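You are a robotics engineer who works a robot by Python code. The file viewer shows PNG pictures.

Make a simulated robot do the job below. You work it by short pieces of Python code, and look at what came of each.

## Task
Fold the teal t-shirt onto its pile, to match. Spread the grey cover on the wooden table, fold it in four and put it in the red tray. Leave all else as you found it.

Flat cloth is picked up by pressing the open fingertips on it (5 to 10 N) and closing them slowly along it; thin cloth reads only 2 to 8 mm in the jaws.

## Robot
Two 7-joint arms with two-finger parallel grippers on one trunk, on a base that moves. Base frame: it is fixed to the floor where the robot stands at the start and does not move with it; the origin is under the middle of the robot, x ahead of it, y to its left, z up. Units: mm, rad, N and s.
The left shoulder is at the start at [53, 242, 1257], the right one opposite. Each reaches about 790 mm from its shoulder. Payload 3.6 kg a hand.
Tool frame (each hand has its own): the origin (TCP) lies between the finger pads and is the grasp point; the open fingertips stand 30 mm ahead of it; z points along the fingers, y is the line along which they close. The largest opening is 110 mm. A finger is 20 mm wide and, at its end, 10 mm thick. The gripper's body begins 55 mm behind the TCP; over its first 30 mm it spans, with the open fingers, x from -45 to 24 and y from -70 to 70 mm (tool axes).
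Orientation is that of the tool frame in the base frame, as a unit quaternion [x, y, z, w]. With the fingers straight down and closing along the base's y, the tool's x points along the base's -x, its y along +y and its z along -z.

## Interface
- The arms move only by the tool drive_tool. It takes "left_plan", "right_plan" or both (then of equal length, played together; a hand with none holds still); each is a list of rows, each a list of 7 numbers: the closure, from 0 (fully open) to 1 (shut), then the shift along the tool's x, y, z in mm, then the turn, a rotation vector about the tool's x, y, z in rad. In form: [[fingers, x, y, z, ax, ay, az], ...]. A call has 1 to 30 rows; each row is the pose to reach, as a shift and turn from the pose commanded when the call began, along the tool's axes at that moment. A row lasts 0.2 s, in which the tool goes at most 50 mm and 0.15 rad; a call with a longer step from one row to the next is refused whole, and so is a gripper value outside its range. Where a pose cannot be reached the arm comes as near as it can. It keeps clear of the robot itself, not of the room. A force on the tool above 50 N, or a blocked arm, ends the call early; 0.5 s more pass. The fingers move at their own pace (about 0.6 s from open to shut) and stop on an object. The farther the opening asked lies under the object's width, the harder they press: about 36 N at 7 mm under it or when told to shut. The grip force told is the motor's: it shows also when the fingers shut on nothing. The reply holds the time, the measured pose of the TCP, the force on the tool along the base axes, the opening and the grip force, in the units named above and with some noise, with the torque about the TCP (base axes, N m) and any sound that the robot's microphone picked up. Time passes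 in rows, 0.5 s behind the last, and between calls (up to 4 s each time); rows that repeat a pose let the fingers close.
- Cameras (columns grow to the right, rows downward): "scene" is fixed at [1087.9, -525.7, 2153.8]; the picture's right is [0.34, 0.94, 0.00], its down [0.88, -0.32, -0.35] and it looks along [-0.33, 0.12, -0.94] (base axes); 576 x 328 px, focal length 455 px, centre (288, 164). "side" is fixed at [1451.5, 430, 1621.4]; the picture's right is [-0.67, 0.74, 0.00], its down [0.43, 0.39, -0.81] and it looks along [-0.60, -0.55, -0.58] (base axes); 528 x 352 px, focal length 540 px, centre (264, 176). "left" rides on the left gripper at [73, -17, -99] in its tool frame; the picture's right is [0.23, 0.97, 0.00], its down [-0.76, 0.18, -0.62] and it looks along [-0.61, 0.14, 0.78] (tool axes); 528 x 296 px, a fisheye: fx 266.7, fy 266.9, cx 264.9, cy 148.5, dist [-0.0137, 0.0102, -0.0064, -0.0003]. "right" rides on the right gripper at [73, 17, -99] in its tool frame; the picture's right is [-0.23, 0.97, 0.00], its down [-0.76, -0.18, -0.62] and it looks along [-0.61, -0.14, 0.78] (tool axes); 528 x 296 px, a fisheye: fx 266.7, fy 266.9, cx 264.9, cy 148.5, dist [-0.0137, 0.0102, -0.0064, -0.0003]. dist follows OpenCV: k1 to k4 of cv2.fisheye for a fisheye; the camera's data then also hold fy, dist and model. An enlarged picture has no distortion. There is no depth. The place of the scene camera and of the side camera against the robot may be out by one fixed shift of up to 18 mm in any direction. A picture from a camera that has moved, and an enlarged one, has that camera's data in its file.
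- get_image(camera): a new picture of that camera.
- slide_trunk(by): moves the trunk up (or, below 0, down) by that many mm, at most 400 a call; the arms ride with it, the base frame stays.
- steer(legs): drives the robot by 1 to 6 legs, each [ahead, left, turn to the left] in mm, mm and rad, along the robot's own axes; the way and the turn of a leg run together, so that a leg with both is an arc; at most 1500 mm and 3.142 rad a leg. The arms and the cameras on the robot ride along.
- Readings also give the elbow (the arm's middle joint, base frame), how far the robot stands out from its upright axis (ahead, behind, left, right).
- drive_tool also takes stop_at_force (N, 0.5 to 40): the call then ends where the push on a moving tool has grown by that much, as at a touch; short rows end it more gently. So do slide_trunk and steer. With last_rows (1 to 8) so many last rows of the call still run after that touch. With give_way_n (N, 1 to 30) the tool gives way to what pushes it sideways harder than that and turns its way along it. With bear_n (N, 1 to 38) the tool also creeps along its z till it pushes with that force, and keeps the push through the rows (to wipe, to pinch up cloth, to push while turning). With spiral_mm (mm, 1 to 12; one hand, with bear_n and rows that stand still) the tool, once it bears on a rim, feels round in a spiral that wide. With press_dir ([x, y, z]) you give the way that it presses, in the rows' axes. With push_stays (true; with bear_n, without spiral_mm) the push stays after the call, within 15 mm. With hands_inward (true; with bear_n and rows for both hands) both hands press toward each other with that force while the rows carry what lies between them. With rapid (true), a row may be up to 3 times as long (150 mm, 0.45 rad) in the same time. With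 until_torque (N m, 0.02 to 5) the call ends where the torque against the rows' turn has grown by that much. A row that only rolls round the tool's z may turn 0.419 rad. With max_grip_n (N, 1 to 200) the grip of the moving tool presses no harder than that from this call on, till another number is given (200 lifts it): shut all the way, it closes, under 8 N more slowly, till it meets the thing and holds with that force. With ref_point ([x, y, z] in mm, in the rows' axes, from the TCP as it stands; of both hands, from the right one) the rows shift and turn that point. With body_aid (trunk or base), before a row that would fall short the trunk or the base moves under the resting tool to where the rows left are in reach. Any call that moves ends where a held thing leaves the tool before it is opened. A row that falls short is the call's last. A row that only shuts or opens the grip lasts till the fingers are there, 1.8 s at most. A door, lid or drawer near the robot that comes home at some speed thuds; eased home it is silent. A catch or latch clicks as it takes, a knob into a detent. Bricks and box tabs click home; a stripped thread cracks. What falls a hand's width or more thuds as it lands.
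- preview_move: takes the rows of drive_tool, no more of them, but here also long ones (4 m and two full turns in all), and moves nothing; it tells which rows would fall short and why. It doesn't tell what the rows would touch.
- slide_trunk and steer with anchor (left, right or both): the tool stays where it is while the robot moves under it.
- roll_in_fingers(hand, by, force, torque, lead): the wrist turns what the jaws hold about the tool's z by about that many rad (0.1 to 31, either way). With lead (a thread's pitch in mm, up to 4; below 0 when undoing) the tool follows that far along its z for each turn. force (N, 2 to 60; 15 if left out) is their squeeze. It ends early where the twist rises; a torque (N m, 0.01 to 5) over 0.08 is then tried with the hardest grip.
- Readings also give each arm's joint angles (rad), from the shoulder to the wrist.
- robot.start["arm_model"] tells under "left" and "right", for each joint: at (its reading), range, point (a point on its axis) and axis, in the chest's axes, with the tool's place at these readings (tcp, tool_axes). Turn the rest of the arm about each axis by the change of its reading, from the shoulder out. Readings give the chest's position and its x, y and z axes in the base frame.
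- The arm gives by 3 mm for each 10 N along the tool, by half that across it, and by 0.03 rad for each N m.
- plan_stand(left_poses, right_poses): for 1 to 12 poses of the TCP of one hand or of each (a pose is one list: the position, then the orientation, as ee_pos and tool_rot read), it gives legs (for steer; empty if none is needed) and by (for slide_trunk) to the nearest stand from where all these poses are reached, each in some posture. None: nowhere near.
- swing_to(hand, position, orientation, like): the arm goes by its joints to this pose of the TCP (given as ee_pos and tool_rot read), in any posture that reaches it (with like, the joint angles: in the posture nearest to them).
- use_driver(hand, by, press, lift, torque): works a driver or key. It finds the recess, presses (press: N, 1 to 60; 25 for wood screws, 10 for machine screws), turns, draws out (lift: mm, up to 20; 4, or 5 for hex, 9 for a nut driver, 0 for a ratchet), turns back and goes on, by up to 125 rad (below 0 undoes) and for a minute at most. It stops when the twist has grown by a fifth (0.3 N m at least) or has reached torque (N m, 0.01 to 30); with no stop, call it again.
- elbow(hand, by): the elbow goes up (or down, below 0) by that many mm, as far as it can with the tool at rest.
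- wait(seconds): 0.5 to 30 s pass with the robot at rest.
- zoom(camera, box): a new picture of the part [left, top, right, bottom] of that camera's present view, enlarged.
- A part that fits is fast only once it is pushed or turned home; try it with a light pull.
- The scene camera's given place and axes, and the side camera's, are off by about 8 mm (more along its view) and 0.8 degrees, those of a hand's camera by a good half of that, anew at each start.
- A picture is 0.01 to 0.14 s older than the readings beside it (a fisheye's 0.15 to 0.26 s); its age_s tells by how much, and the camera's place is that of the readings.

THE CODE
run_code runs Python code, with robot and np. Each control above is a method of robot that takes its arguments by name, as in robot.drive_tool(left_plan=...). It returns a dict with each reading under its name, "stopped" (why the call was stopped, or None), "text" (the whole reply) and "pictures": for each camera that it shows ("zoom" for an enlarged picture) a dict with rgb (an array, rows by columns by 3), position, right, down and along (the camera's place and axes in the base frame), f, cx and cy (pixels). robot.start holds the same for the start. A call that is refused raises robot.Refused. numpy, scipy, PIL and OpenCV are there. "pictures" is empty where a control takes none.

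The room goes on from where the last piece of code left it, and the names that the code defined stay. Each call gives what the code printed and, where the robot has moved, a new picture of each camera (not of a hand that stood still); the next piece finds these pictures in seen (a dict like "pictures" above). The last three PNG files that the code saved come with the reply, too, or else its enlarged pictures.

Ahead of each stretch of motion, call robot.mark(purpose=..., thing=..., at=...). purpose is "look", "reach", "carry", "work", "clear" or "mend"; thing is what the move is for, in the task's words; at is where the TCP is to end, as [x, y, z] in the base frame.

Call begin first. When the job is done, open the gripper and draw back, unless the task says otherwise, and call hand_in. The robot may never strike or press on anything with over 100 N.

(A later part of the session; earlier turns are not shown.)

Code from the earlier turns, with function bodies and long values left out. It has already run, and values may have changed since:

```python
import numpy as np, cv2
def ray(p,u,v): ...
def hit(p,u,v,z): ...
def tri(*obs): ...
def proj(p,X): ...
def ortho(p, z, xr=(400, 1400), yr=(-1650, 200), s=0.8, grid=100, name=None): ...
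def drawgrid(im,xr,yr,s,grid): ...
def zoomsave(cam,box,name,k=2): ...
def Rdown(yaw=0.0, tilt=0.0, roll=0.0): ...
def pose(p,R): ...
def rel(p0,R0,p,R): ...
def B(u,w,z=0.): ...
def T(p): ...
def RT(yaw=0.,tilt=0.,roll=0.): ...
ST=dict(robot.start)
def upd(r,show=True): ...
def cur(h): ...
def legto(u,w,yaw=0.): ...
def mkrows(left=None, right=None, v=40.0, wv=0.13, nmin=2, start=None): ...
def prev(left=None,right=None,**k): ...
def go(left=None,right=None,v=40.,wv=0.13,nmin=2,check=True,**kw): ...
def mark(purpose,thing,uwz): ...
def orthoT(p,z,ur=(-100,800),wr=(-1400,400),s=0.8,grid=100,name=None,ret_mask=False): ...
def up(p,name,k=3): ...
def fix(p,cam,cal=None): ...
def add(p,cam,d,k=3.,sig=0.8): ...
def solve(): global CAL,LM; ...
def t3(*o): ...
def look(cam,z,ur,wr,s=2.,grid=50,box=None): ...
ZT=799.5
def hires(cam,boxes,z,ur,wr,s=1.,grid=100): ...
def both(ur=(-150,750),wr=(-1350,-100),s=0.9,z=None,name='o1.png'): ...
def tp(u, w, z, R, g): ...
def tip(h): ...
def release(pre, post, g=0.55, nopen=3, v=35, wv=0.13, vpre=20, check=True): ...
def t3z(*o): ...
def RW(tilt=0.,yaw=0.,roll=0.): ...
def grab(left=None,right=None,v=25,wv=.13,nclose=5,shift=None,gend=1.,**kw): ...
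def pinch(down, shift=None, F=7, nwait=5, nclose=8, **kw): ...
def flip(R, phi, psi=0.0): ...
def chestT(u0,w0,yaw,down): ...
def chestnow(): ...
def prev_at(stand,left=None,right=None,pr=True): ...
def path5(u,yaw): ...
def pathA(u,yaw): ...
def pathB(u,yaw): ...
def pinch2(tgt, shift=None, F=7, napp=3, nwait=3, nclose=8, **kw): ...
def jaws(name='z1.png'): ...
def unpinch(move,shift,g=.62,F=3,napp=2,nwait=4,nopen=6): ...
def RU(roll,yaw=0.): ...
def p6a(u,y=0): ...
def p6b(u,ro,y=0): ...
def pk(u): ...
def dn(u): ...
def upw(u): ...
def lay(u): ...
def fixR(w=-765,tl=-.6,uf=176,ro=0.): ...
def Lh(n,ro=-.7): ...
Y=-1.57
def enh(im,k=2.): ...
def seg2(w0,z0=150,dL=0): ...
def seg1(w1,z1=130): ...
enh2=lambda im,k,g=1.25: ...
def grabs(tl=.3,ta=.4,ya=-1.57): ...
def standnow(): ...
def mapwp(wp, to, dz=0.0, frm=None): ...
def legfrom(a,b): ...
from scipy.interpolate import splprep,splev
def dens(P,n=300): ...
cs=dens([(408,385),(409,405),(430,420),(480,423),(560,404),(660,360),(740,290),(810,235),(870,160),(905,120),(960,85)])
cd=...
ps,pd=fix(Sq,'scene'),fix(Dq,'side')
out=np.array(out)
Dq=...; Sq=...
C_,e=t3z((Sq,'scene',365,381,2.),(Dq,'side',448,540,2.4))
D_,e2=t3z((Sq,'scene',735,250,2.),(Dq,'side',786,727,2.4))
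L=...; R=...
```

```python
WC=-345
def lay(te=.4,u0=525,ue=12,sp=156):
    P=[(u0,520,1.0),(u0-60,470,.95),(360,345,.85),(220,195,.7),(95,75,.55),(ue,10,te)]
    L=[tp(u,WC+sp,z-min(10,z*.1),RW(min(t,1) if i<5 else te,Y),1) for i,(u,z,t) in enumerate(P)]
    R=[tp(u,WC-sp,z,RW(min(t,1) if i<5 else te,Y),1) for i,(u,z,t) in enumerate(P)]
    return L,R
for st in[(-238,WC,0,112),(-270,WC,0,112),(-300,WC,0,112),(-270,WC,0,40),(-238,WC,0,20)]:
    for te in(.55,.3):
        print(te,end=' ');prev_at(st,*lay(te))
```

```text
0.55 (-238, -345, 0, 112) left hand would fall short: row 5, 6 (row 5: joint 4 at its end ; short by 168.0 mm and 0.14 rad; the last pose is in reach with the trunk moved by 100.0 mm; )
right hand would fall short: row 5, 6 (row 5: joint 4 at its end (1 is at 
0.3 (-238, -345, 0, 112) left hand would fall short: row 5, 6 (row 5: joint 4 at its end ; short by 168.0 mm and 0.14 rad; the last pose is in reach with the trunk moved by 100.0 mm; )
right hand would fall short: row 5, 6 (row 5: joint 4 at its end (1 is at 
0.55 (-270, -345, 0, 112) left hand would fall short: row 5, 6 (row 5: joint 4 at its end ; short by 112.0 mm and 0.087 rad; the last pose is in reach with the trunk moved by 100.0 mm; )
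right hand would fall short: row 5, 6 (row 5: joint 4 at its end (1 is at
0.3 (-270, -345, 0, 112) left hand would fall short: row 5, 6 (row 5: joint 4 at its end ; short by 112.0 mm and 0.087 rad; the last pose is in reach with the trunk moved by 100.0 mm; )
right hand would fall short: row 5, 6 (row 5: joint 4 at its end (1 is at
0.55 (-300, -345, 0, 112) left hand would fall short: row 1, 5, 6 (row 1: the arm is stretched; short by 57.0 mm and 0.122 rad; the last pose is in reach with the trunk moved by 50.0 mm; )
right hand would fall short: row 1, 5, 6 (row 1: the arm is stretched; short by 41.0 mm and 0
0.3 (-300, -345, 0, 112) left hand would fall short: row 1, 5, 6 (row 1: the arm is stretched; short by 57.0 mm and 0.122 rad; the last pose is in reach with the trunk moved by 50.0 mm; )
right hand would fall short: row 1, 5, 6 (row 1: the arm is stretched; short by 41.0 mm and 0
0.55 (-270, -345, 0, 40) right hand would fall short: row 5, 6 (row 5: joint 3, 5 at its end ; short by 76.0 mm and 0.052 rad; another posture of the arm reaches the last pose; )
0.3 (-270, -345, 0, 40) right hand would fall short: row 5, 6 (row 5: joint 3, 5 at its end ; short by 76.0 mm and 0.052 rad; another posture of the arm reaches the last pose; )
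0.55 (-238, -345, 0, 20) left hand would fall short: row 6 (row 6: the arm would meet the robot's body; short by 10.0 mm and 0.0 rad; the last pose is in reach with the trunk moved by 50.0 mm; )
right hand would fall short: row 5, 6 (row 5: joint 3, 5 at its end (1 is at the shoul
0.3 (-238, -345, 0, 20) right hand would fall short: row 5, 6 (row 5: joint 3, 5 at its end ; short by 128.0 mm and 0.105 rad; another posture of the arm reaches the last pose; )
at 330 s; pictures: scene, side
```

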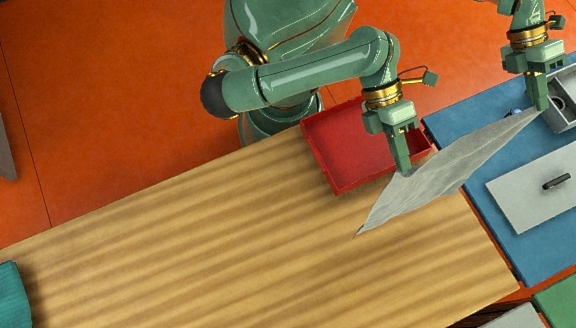

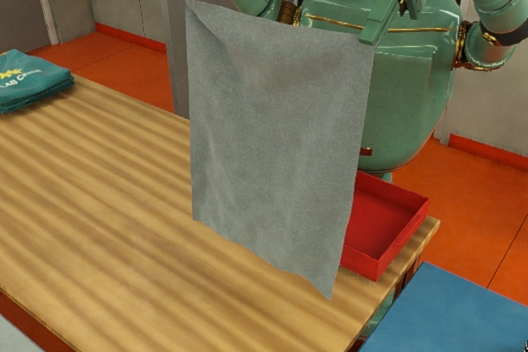

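```python
def lay(ts=(1.,.85,.6,.4,.3,.3),u0=525,ue=12,sp=156,n=3):
    P=[(u0,520),(u0-60,470),(360,345),(220,195),(95,75),(ue,10)]
    P=np.array([list(p)+[t] for p,t in zip(P,ts)])
    if n>1: P=np.array([np.interp(np.linspace(0,5,5*n+1),range(6),P[:,i]) for i in range(3)]).T
    L=[tp(u,WC+sp,z-min(10,z*.1),RW(t,Y),1) for u,z,t in P]
    R=[tp(u,WC-sp,z,RW(t,Y),1) for u,z,t in P]
    return L,R
for st in[(-245,WC,0,20),(-270,WC,0,20),(-270,WC,0,-30),(-290,WC,0,20),(-270,WC,0,70)]:
    for ts in[(1.,.85,.6,.4,.3,.3),(1.,.8,.5,.25,.15,.15),(1.,.85,.6,.45,.45,.5)]:
        print(ts[-1],end=' ');prev_at(st,*lay(ts))
```

```text
0.3 (-245, -345, 0, 20) right hand would fall short: row 15, 16 (row 15: joint 3, 5 at its end ; short by 35.0 mm and 0.0 rad; another posture of the arm reaches the last pose; )
0.15 (-245, -345, 0, 20) every row is in reach
0.5 (-245, -345, 0, 20) right hand would fall short: row 13, 14, 15, 16 (row 13: joint 3, 5 at its end ; short by 31.0 mm and 0.017 rad; another posture of the arm reaches the last pose; )
0.3 (-270, -345, 0, 20) right hand would fall short: row 15, 16 (row 15: joint 3, 5 at its end ; short by 13.0 mm and 0.0 rad; another posture of the arm reaches the last pose; )
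0.15 (-270, -345, 0, 20) every row is in reach
0.5 (-270, -345, 0, 20) right hand would fall short: row 13, 14, 15, 16 (row 13: joint 3, 5 at its end ; short by 14.0 mm and 0.0 rad; another posture of the arm reaches the last pose; )
0.3 (-270, -345, 0, -30) right hand would fall short: row 15, 16 (row 15: joint 3, 5 at its end ; short by 25.0 mm and 0.0 rad; another posture of the arm reaches the last pose; )
0.15 (-270, -345, 0, -30) every row is in reach
0.5 (-270, -345, 0, -30) right hand would fall short: row 13, 14, 15, 16 (row 13: joint 3, 5 at its end ; short by 31.0 mm and 0.017 rad; another posture of the arm reaches the last pose; )
0.3 (-290, -345, 0, 20) left hand would fall short: row 1 (row 1: the arm is stretched; short by 10.0 mm and 0.017 rad; another posture of the arm reaches the last pose; )
right hand would fall short: row 1, 16 (row 1: the arm is stretched; short by 13.0 mm and 0.017 rad; another
0.15 (-290, -345, 0, 20) left hand would fall short: row 1 (row 1: the arm is stretched; short by 10.0 mm and 0.017 rad; another posture of the arm reaches the last pose; )
right hand would fall short: row 1 (row 1: the arm is stretched; short by 13.0 mm and 0.017 rad; another pos
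0.5 (-290, -345, 0, 20) left hand would fall short: row 1 (row 1: the arm is stretched; short by 10.0 mm and 0.017 rad; another posture of the arm reaches the last pose; )
right hand would fall short: row 1, 14, 15, 16 (row 1: the arm is stretched; short by 13.0 mm and 0.017 rad;
0.3 (-270, -345, 0, 70) left hand would fall short: row 15, 16 (row 15: joint 4 at its end ; short by 12.0 mm and 0.0 rad; the last pose is in reach with the trunk moved by 50.0 mm; )
right hand would fall short: row 15, 16 (row 15: joint 4, 5 at its end (1 
0.15 (-270, -345, 0, 70) every row is in reach
0.5 (-270, -345, 0, 70) left hand would fall short: row 14, 15, 16 (row 14: joint 4 at its end ; short by 33.0 mm and 0.017 rad; the last pose is in reach with the trunk moved by 50.0 mm; )
right hand would fall short: row 14, 15, 16 (row 14: joint 4, 5 at i
at 330 s; pictures: scene, side
```

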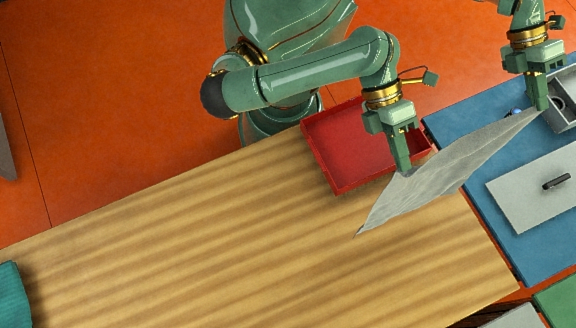

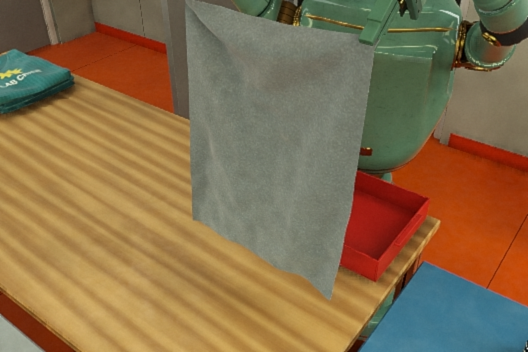

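```python
mark('carry','grey cover',(450,-190,ZT+570))
upd(robot.steer(legs=[legto(-243,WC,0)]))
upd(robot.slide_trunk(by=92,anchor='both'))
print(tip('left'),tip('right'))
for ts in[(1.,.85,.6,.4,.3,.3),(1.,.8,.5,.25,.2,.22),(1.,.8,.5,.25,.15,.15)]:
    L,R=lay(ts,n=1);print(ts[-1],end=' ');prev(L,R,v=40)
```

```text
left uwz [ 420.8 -294.2 1367.9] F [-0.1, -0.5, 0.0] w 1.9 gf 35.8 elb [ 116.  -98. 1298.]
right uwz [ 313.8 -585.4 1380.2] F [0.0, 0.0, -0.9] w 1.7 gf 36.1 elb [  -7. -726. 1378.]
stopped: None | base [-247. -342.] 0.0 chest z 1146.9 t 333.3
left uwz [ 420.7 -295.5 1367.3] F [-0.5, -0.1, 0.1] w 1.9 gf 36.4 elb [ 111.  -67. 1333.]
right uwz [ 313.8 -586.1 1379.5] F [-0.1, 0.0, -0.5] w 1.7 gf 36.1 elb [ -10. -750. 1435.]
stopped: None | base [-247. -342.] 0.0 chest z 1238.5 t 335.6
[ 442.8 -303.6  549.2] [ 335.8 -594.2  561.3]
0.3 33 rows: right hand would fall short: row 28, 29, 30 (row 28: joint 3, 5 at its end (1 is at the shoulder); short by 30.0 mm and 0.0 rad; another posture of the arm reaches the last pose; with body_aid the robot looks for a place from which the rows are in reach)
0.22 33 rows: right hand would fall short: row 29, 30 (row 29: joint 3, 5 at its end (1 is at the shoulder); short by 16.0 mm and 0.017 rad; another posture of the arm reaches the last pose; with body_aid the robot looks for a place from which the rows are in reach)
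0.15 32 rows: every row is in reach
at 336 s; pictures: scene, right, left, side
```

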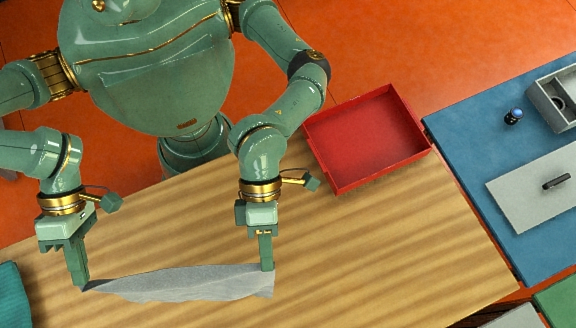

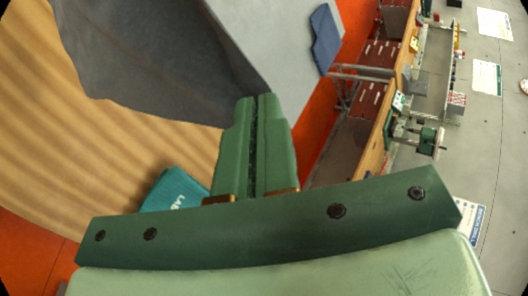

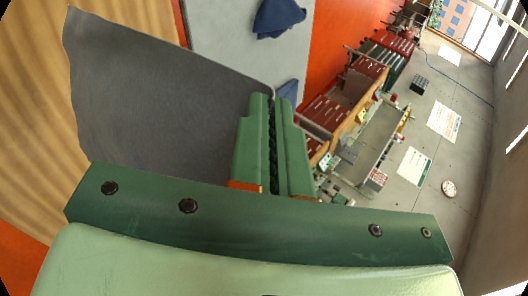

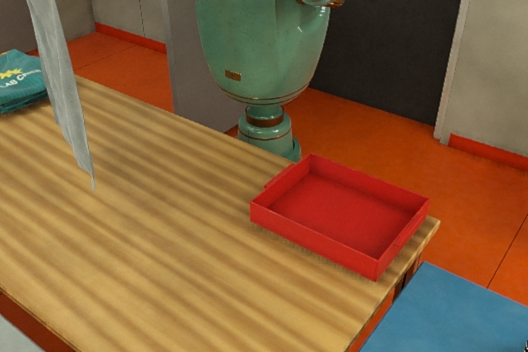

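```python
L,R=lay((1.,.8,.5,.25,.15,.15),n=1)
mark('work','grey cover',(500,WC+156,ZT+530))
r=go(L[:1],R[:1],v=30)
upd(robot.wait(seconds=1.),False)
Dq=robot.zoom(camera='side',box=[0,40,264,300])['pictures']['zoom'];enh2(Dq['rgb'],2).save('z3.png')
print(tip('left'),tip('right'))
prev(L[1:],R[1:],v=34)
```

```text
left uwz [ 499.4 -189.1 1326.4] F [-0.2, -0.2, 0.1] w 1.9 gf 36.4 elb [ 115.  -50. 1307.]
right uwz [ 499.2 -501.5 1336.4] F [-0.2, -0.2, -0.8] w 1.7 gf 35.9 elb [  95. -637. 1362.]
stopped: None | base [-247. -342.] 0.0 chest z 1238.6 t 338.7
["left joints allow a turn about the tool's z of: [2.443, -3.665]", "right joints allow a turn about the tool's z of: [4.363, -1.92]"]
[ 524.6 -189.1  510.8] [ 524.5 -501.3  520.7]
22 rows: every row is in reach
at 341 s; pictures: scene, right, left, side, z3.png
```

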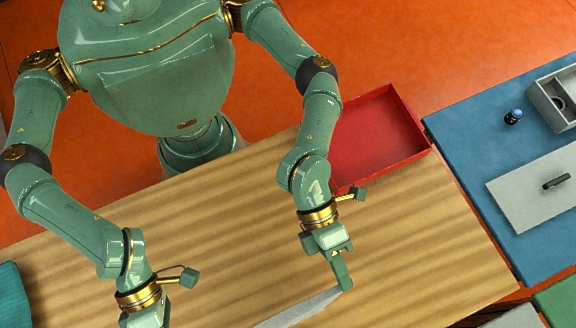

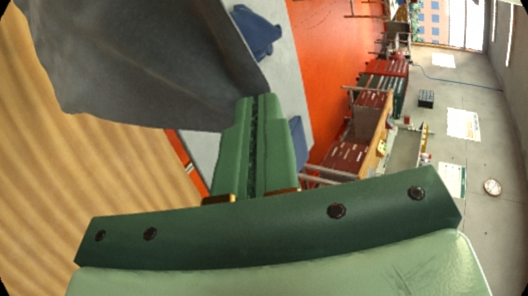

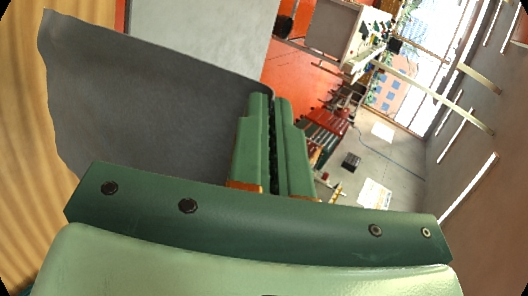

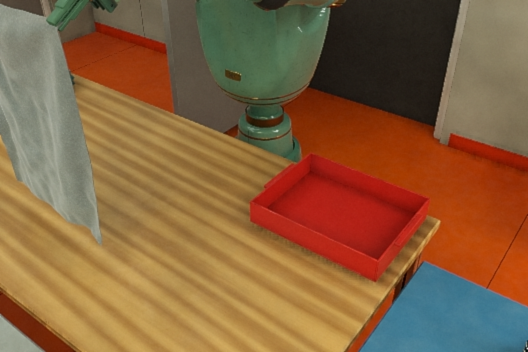

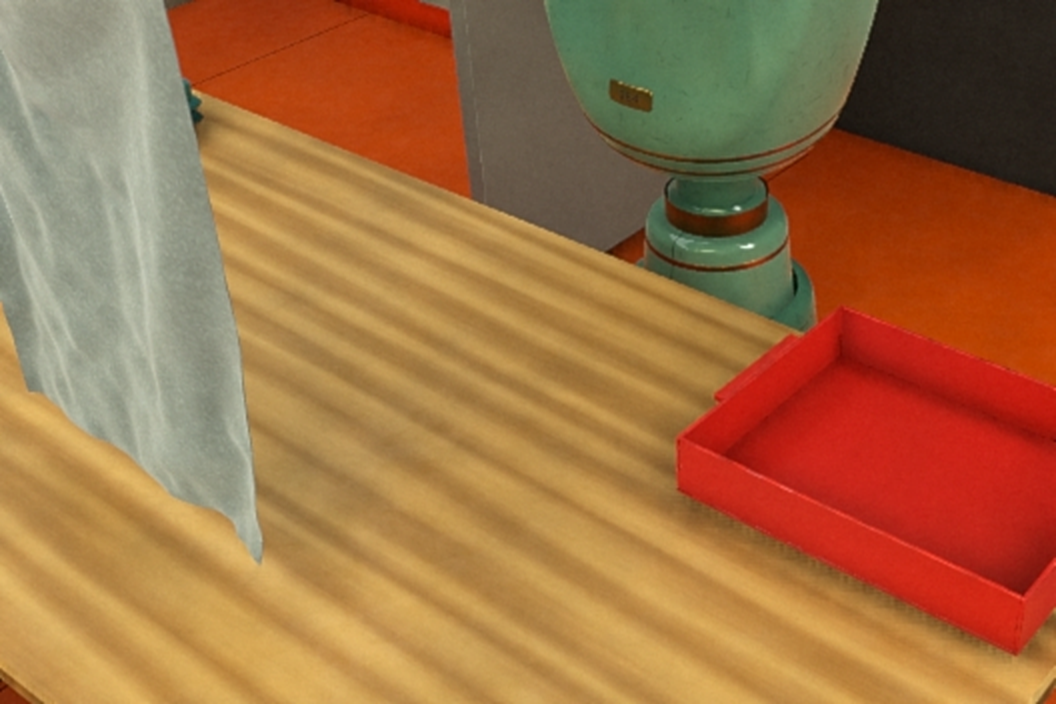

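```python
P=[(497,492,.95),(452,450,.82),(343,345,.52),(198,200,.28),(82,80,.16),(12,9,.15)]
sp=156
L=[tp(u,WC+sp,z-min(10,z*.15),RW(t,Y),1) for u,z,t in P];R=[tp(u,WC-sp,z,RW(t,Y),1) for u,z,t in P]
mark('work','grey cover',(8,WC+sp,ZT+38))
r=go(L,R,v=34)
print(tip('left'),tip('right'))
both(ur=(-80,600),wr=(-700,0),s=1.2)
Zr=robot.zoom(camera='right',box=[150,0,390,170])['pictures']['zoom'];Zl=robot.zoom(camera='left',box=[150,0,390,170])['pictures']['zoom']
enh2(np.hstack([Zl['rgb'],Zr['rgb']]),1.4).save('z1.png')
```

```text
left uwz [   6.6 -188.6  837.9] F [0.2, -1.1, 0.0] w 1.9 gf 35.9 elb [   4.   94. 1080.]
right uwz [   8.8 -503.2  840.6] F [-0.2, 1.2, 1.6] w 1.7 gf 36.2 elb [ 109. -685. 1214.]
stopped: None | base [-247. -342.] 0.0 chest z 1238.7 t 346.0
["left joints allow a turn about the tool's z of: [4.014, -2.443]", "right joints allow a turn about the tool's z of: [0.0, 0.0]"]
[  11.1 -188.6    8.7] [  13.3 -503.1   11.4]
at 346 s; pictures: scene, right, left, side, o1.png, z1.png
```

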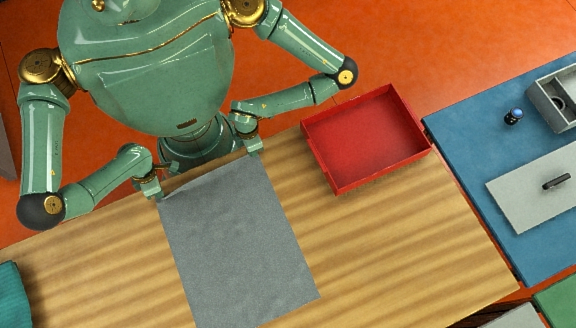

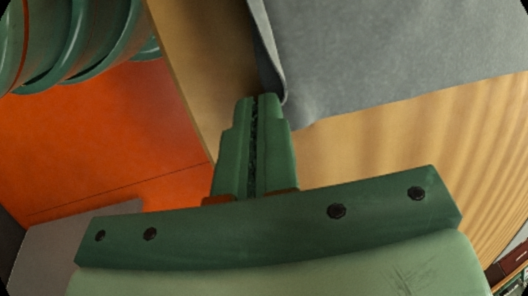

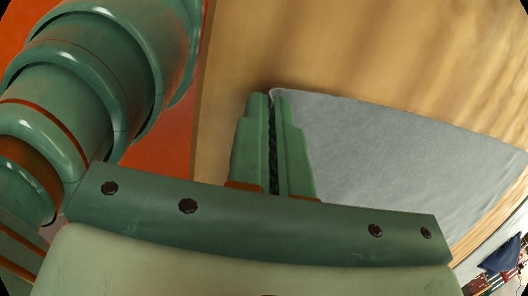

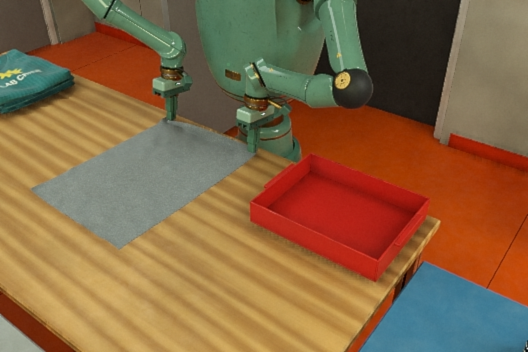

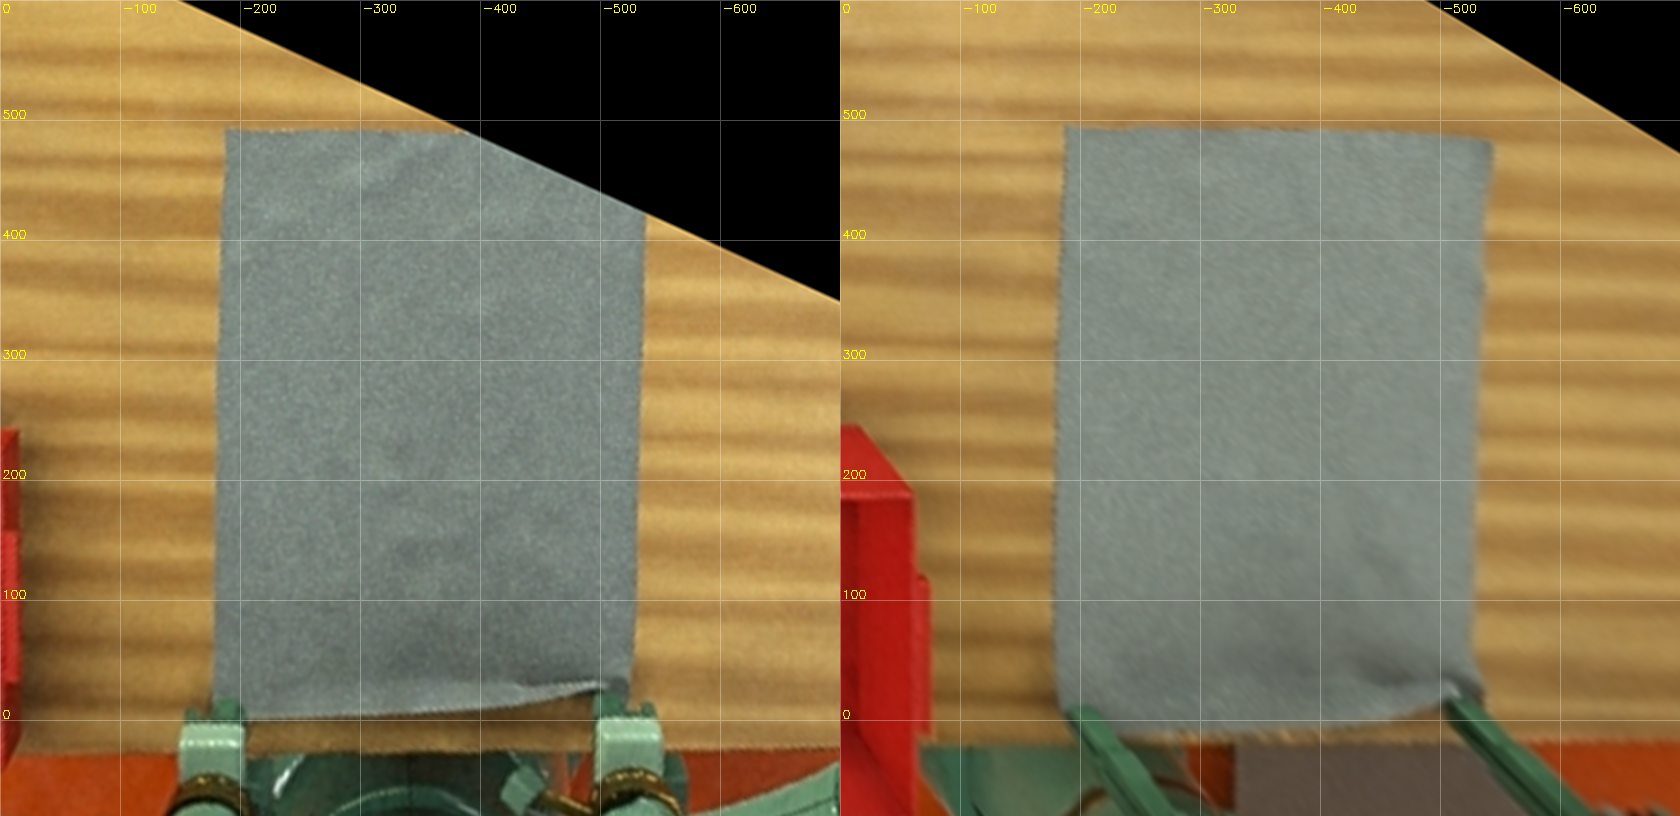

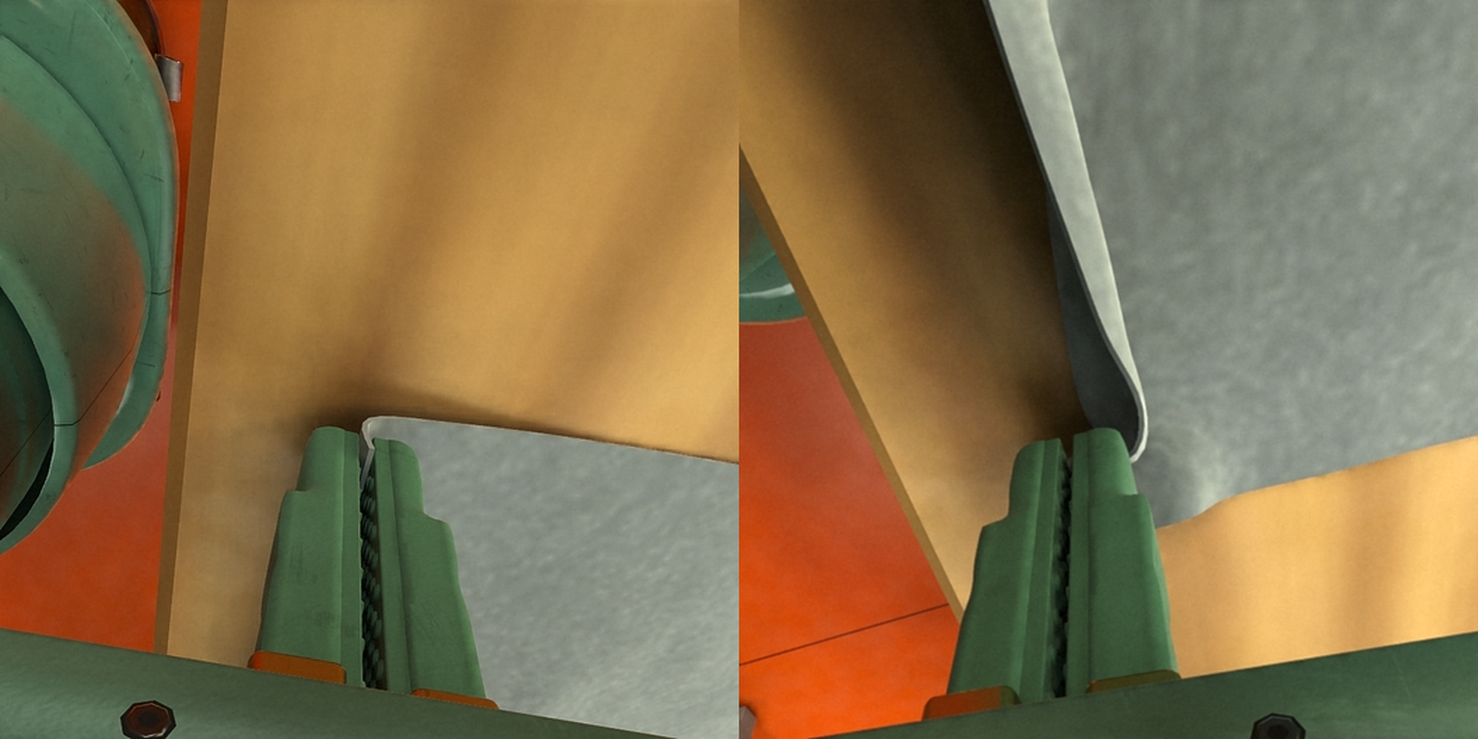

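```python
for tl,yw in[(.15,Y),(.05,Y),(0,Y),(0,Y+.3),(.1,Y+.4),(.1,Y-.4),(-.1,Y)]:
    print(tl,round(yw,2),end=' ');prev(right=[tp(-6,-517,8,RW(tl,yw),1)],v=12)
print(ST['right_joint angles'],ST['left_joint angles'])
```

```text
0.15 -1.57 3 rows: right hand would fall short: row 1, 2, 3 (row 1: joint 3, 5 at its end (1 is at the shoulder); short by 7.0 mm and 0.0 rad; another posture of the arm reaches the last pose; with body_aid the robot looks for a place from which the rows are in reach)
0.05 -1.57 3 rows: every row is in reach
0 -1.57 3 rows: every row is in reach
0 -1.27 4 rows: every row is in reach
0.1 -1.17 5 rows: every row is in reach
0.1 -1.97 5 rows: every row is in reach
-0.1 -1.57 3 rows: every row is in reach
[1.682, 0.375, -2.564, 2.375, -2.871, 1.23, 0.433] [1.016, 0.763, -1.836, 2.368, 1.124, -1.792, 0.733]
at 346 s; pictures: scene, side
```

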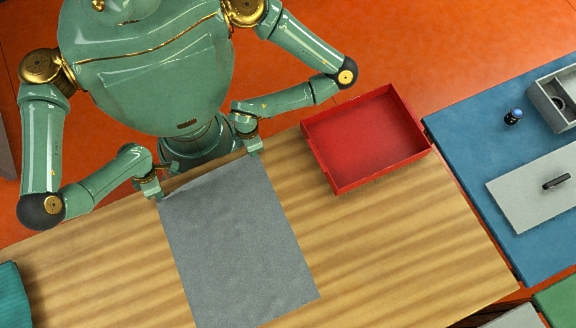

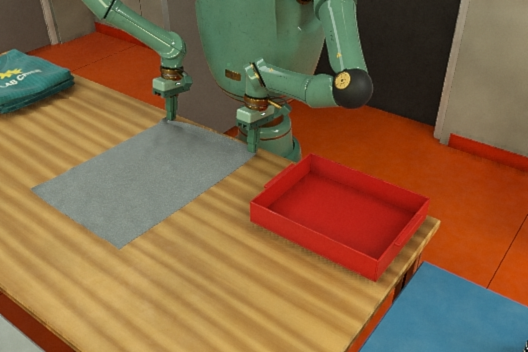

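```python
pre={'left':[tp(10,-188,6,RW(.15,Y),1)],'right':[tp(-4,-513,7,RW(.03,Y+.3),1)]}
post={'left':[tp(-4,-188,22,RW(.08,Y),.8),tp(40,-190,90,RW(.05,Y),.75),tp(350,-200,255,RW(.3,Y),.66)],
      'right':[tp(-16,-518,22,RW(-.05,Y+.3),.8),tp(40,-520,90,RW(0,Y+.2),.75),tp(345,-528,255,RW(.3,Y),.66)]}
mark('clear','grey cover',(340,-200,ZT+284))
r=release(pre,post,g=.8,nopen=2,v=42,vpre=12)
print(tip('left'),tip('right'))
both(ur=(-80,600),wr=(-700,0),s=1.2)
Dq=robot.zoom(camera='side',box=[20,110,270,260])['pictures']['zoom'];enh2(Dq['rgb'],2.6).save('z3.png')
```

```text
left uwz [ 341.8 -199.5 1081.7] F [-0.1, -0.3, 0.0] w 36.8 gf 0.1 elb [ 103.   21. 1222.]
right uwz [ 334.8 -528.3 1081. ] F [-0.2, -0.1, 0.0] w 37.0 gf 0.0 elb [  76. -724. 1333.]
stopped: None | base [-247. -342.] 0.0 chest z 1238.7 t 351.3
["left joints allow a turn about the tool's z of: [3.142, -3.142]", "right joints allow a turn about the tool's z of: [4.363, -1.92]"]
[ 350.4 -199.7  253.5] [ 343.7 -528.4  252.9]
at 351 s; pictures: scene, right, left, side, o1.png, z3.png
```

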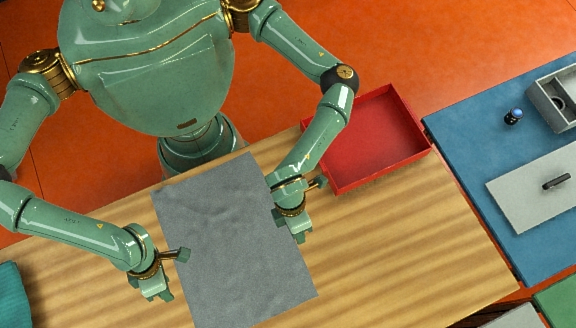

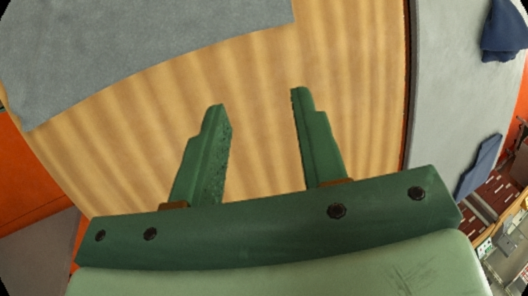

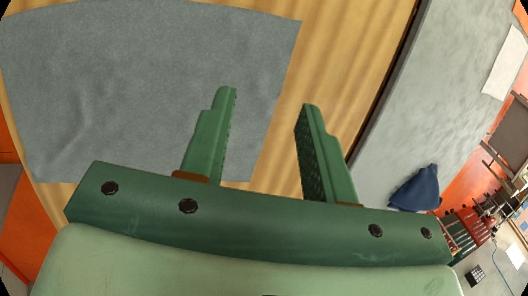

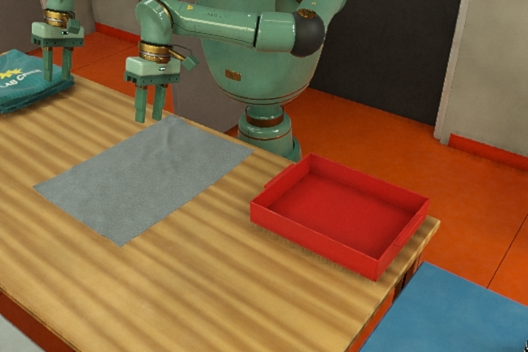

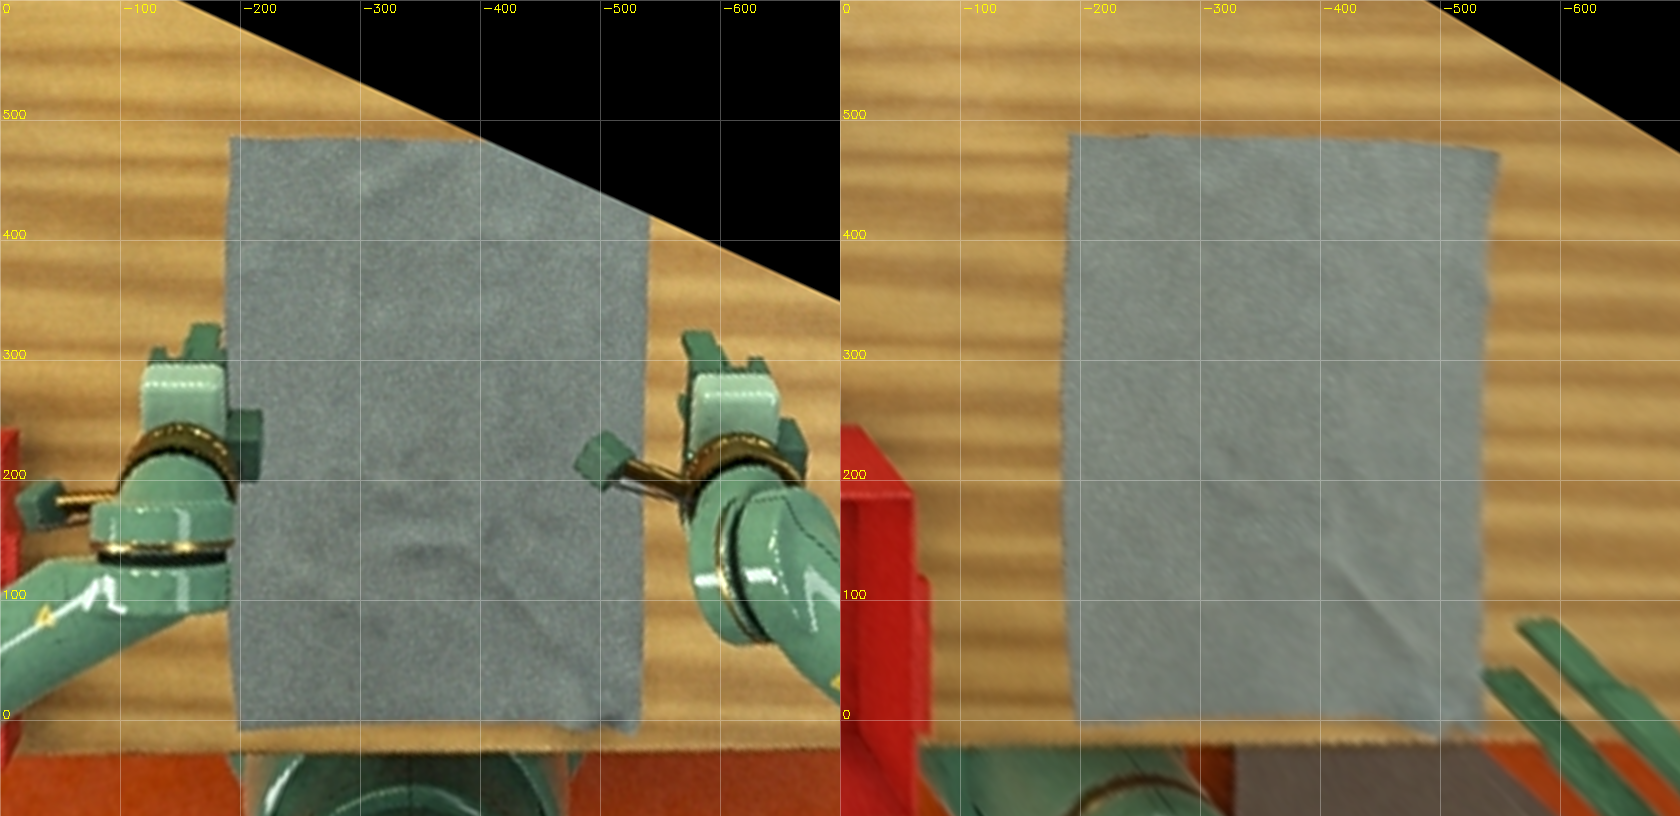

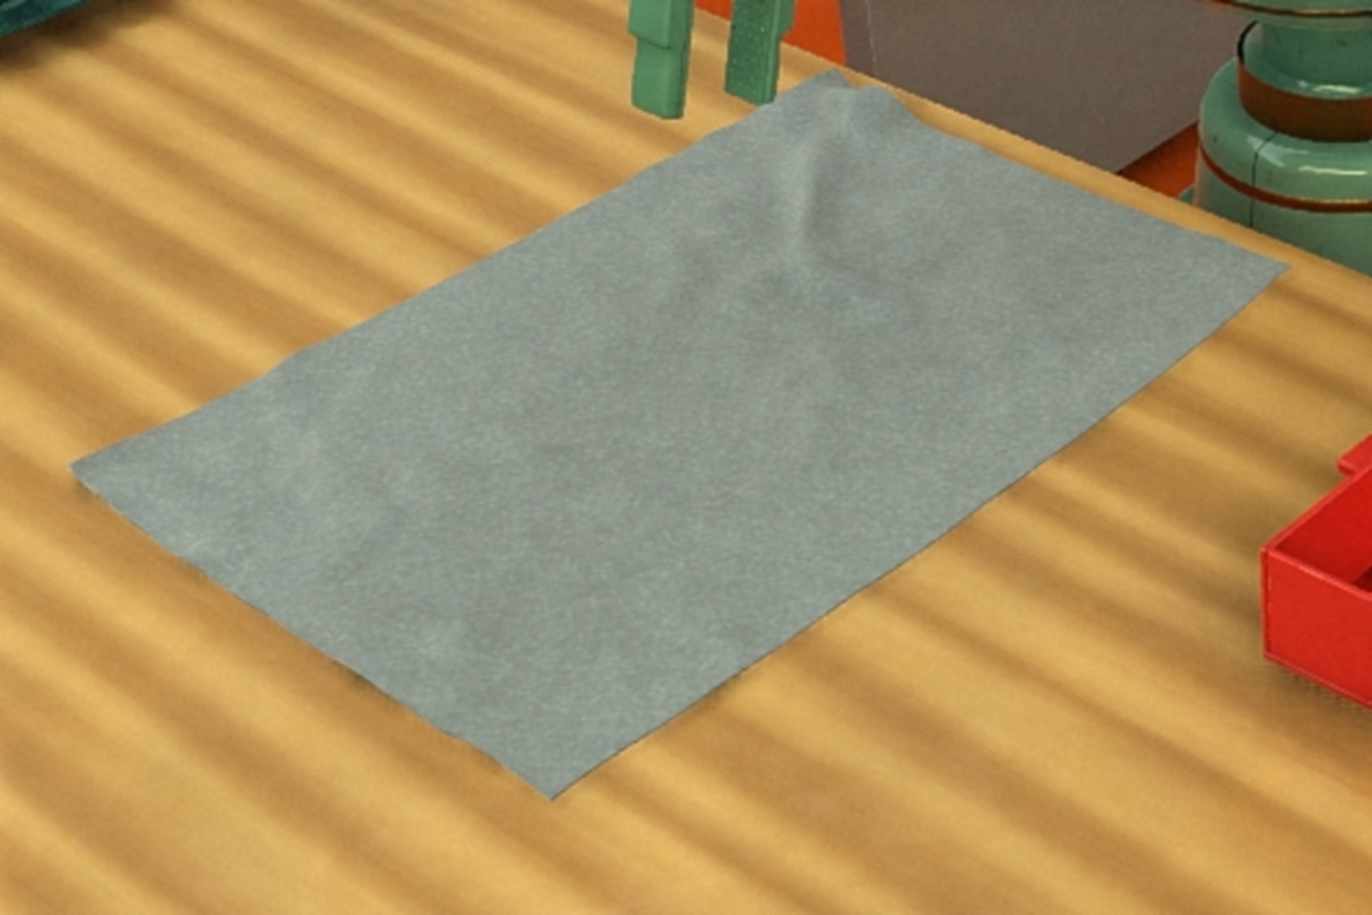

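```python
Sq=robot.zoom(camera='scene',box=[150,100,230,145])['pictures']['zoom'];Dq=robot.zoom(camera='side',box=[200,50,290,110])['pictures']['zoom']
def blob(p):
    im=p['rgb'].astype(float);m=(im[...,0]>im[...,1]*1.1)&(im[...,0]<150)&(im[...,2]<im[...,1]*.7)
    n,lab,st,c=cv2.connectedComponentsWithStats(m.astype(np.uint8));return st,c
enh2(np.hstack([cv2.resize(Sq['rgb'],(576,328)),cv2.resize(Dq['rgb'],(528,352))[:328]]),1.4).save('z1.png')
S0=robot.get_image(camera='scene')['pictures']['scene'];D0=robot.get_image(camera='side')['pictures']['side']
X,e=t3z((S0,'scene',187,124,1),(D0,'side',233,75,1));print('plate',X,e)
c0,R0=chestnow();pc=R0.inv().apply(B(X[0],X[1],X[2]+ZT)-c0);print(pc)
for down in(112,170,190,210,230):
    c1,R1=chestT(-247,-342,0,down);print(down,(T(c1+R1.apply(pc))-[0,0,ZT]).round(),end=' ')
    for uf in(460,470,478):
        L=[tp(uf-60,-205,60,RW(.1,Y),.66),tp(uf,-205,-2,RW(0,Y),.66)];R=[tp(uf-70,-531,60,RW(.1,Y),.66),tp(uf-10,-531,-2,RW(0,Y),.66)]
        print(uf,prev_at((-247,-342,0,down),L,R,pr=False),end=' ')
    print()
```

```text
plate [ -95. -344.  153.] [0.0, 0.0]
[ 140.06808995   -1.52639241 -272.94874995]
112 [ -92. -344.   52.] 460 False 470 False 478 False 
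170 [ -89. -344.  -10.] 460 False 470 False 478 False 
190 [ -88. -344.  -31.] 460 True 470 False 478 False 
210 [ -87. -344.  -53.] 460 True 470 True 478 False 
230 [ -86. -344.  -74.] 460 True 470 True 478 True
at 351 s; pictures: scene, side, z1.png
```

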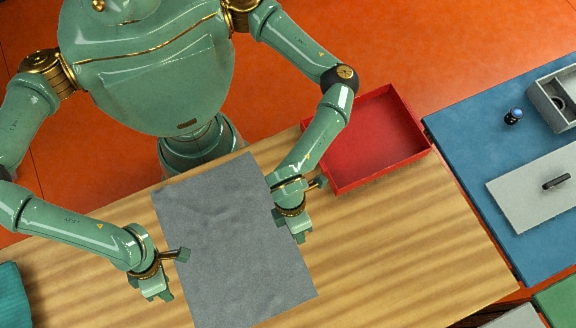

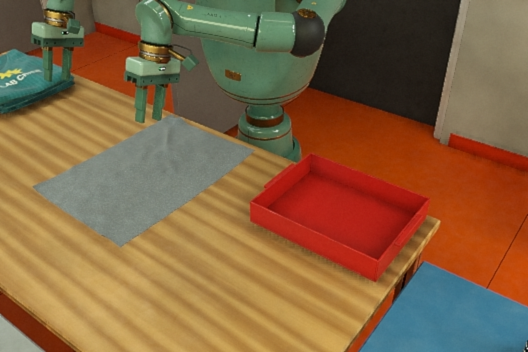

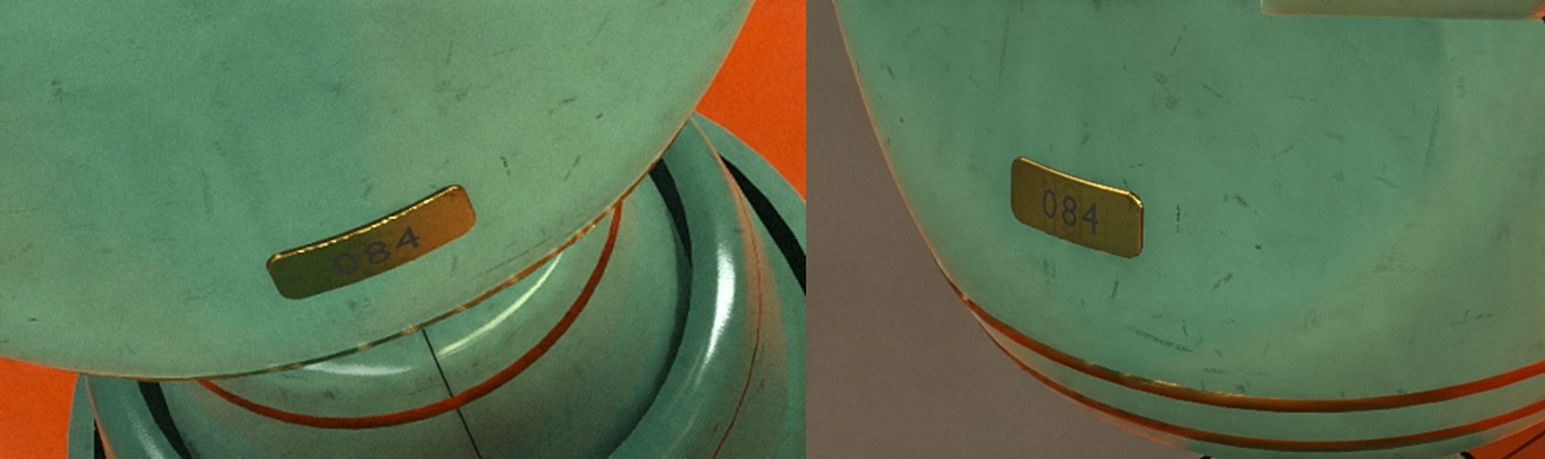

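```python
mark('reach','grey cover',(464,-205,ZT+52))
upd(robot.slide_trunk(by=-190))
L=[tp(463,-205,22,RW(0,Y),.655)];R=[tp(454,-531,22,RW(0,Y),.655)]
if prev(L+[tp(464,-205,-3,RW(0,Y),.655)],R+[tp(454,-531,-3,RW(0,Y),.655)],v=30):
    r=go(L,R,v=30)
    print(tip('left'),tip('right'))
    Zr=robot.zoom(camera='right',box=[150,0,390,170])['pictures']['zoom'];Zl=robot.zoom(camera='left',box=[150,0,390,170])['pictures']['zoom']
    a=orthoT(fix(Zl,'left'),ZT-1,(410,520),(-260,-150),5,10);b=orthoT(fix(Zr,'right'),ZT-1,(410,520),(-590,-480),5,10)
    enh2(np.hstack([a,b]),1.2).save('o1.png')
```

```text
left uwz [ 340.9 -199.7  892.1] F [-0.5, -0.2, -0.2] w 36.8 gf 0.0 elb [ 153.   57. 1040.]
right uwz [ 334.  -528.4  891.8] F [-0.1, -0.2, -0.3] w 37.0 gf 0.0 elb [ 123. -770. 1115.]
stopped: None | base [-247. -342.] 0.0 chest z 1049.7 t 354.1
7 rows: every row is in reach
left uwz [ 464.1 -204.3  850.7] F [-0.6, -0.1, 0.1] w 36.8 gf 0.1 elb [ 196.  -95. 1030.]
right uwz [ 454.8 -532.4  850.7] F [-0.3, 0.0, 0.0] w 37.0 gf 0.1 elb [ 188. -641. 1073.]
stopped: None | base [-247. -342.] 0.0 chest z 1049.4 t 356.5
["left joints allow a turn about the tool's z of: [2.618, -3.491]", "right joints allow a turn about the tool's z of: [4.712, -1.396]"]
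[ 464.1 -204.2   21.2] [ 454.8 -532.4   21.2]
at 357 s; pictures: scene, right, left, side, o1.png
```

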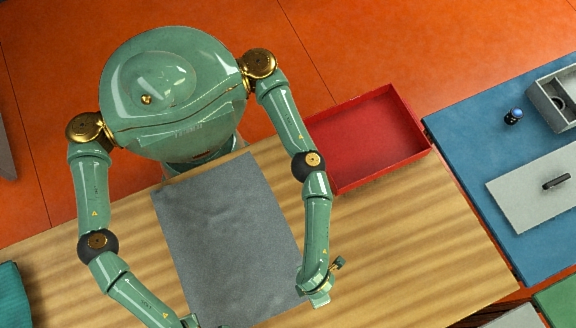

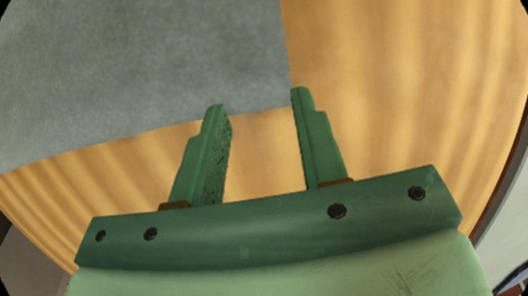

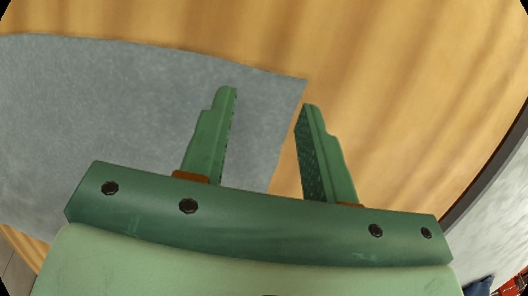

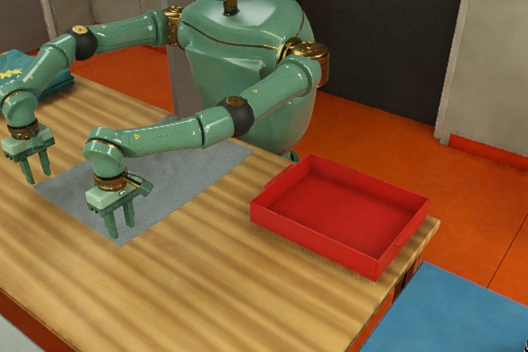

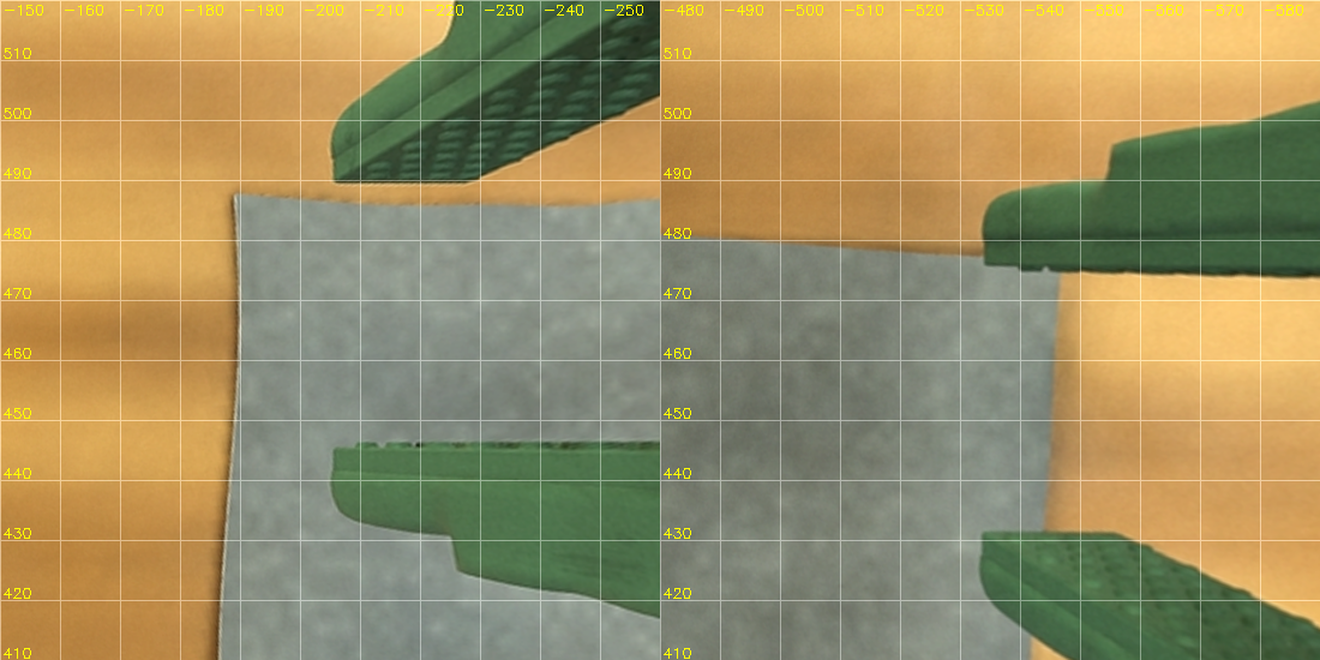

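```python
mark('reach','grey cover',(447,-203,ZT+29))
r=pinch2({'left':(462.5,-203,2),'right':(453,-531,2)},{'left':(-15,0,0),'right':(-15,0,0)},F=7,napp=2,nwait=3,nclose=7)
print(tip('left'),tip('right'))
Zr=robot.zoom(camera='right',box=[180,30,350,160])['pictures']['zoom'];Zl=robot.zoom(camera='left',box=[190,30,360,160])['pictures']['zoom']
enh2(np.hstack([Zl['rgb'],Zr['rgb']]),1.5).save('z1.png')
```

```text
left uwz [ 447.3 -203.5  828.2] F [0.5, -0.2, 7.3] w 0.0 gf 28.2 elb [ 192.  -66. 1012.]
right uwz [ 438.7 -530.8  827.5] F [1.3, 0.0, 6.3] w 7.6 gf 32.7 elb [ 185. -660. 1066.]
stopped: None | base [-247. -342.] 0.0 chest z 1049.5 t 359.5
["left joints allow a turn about the tool's z of: [2.618, -3.491]", "right joints allow a turn about the tool's z of: [4.538, -1.396]"]
[ 447.5 -203.3   -1.3] [ 438.8 -530.8   -2. ]
at 360 s; pictures: scene, right, left, side, z1.png
```

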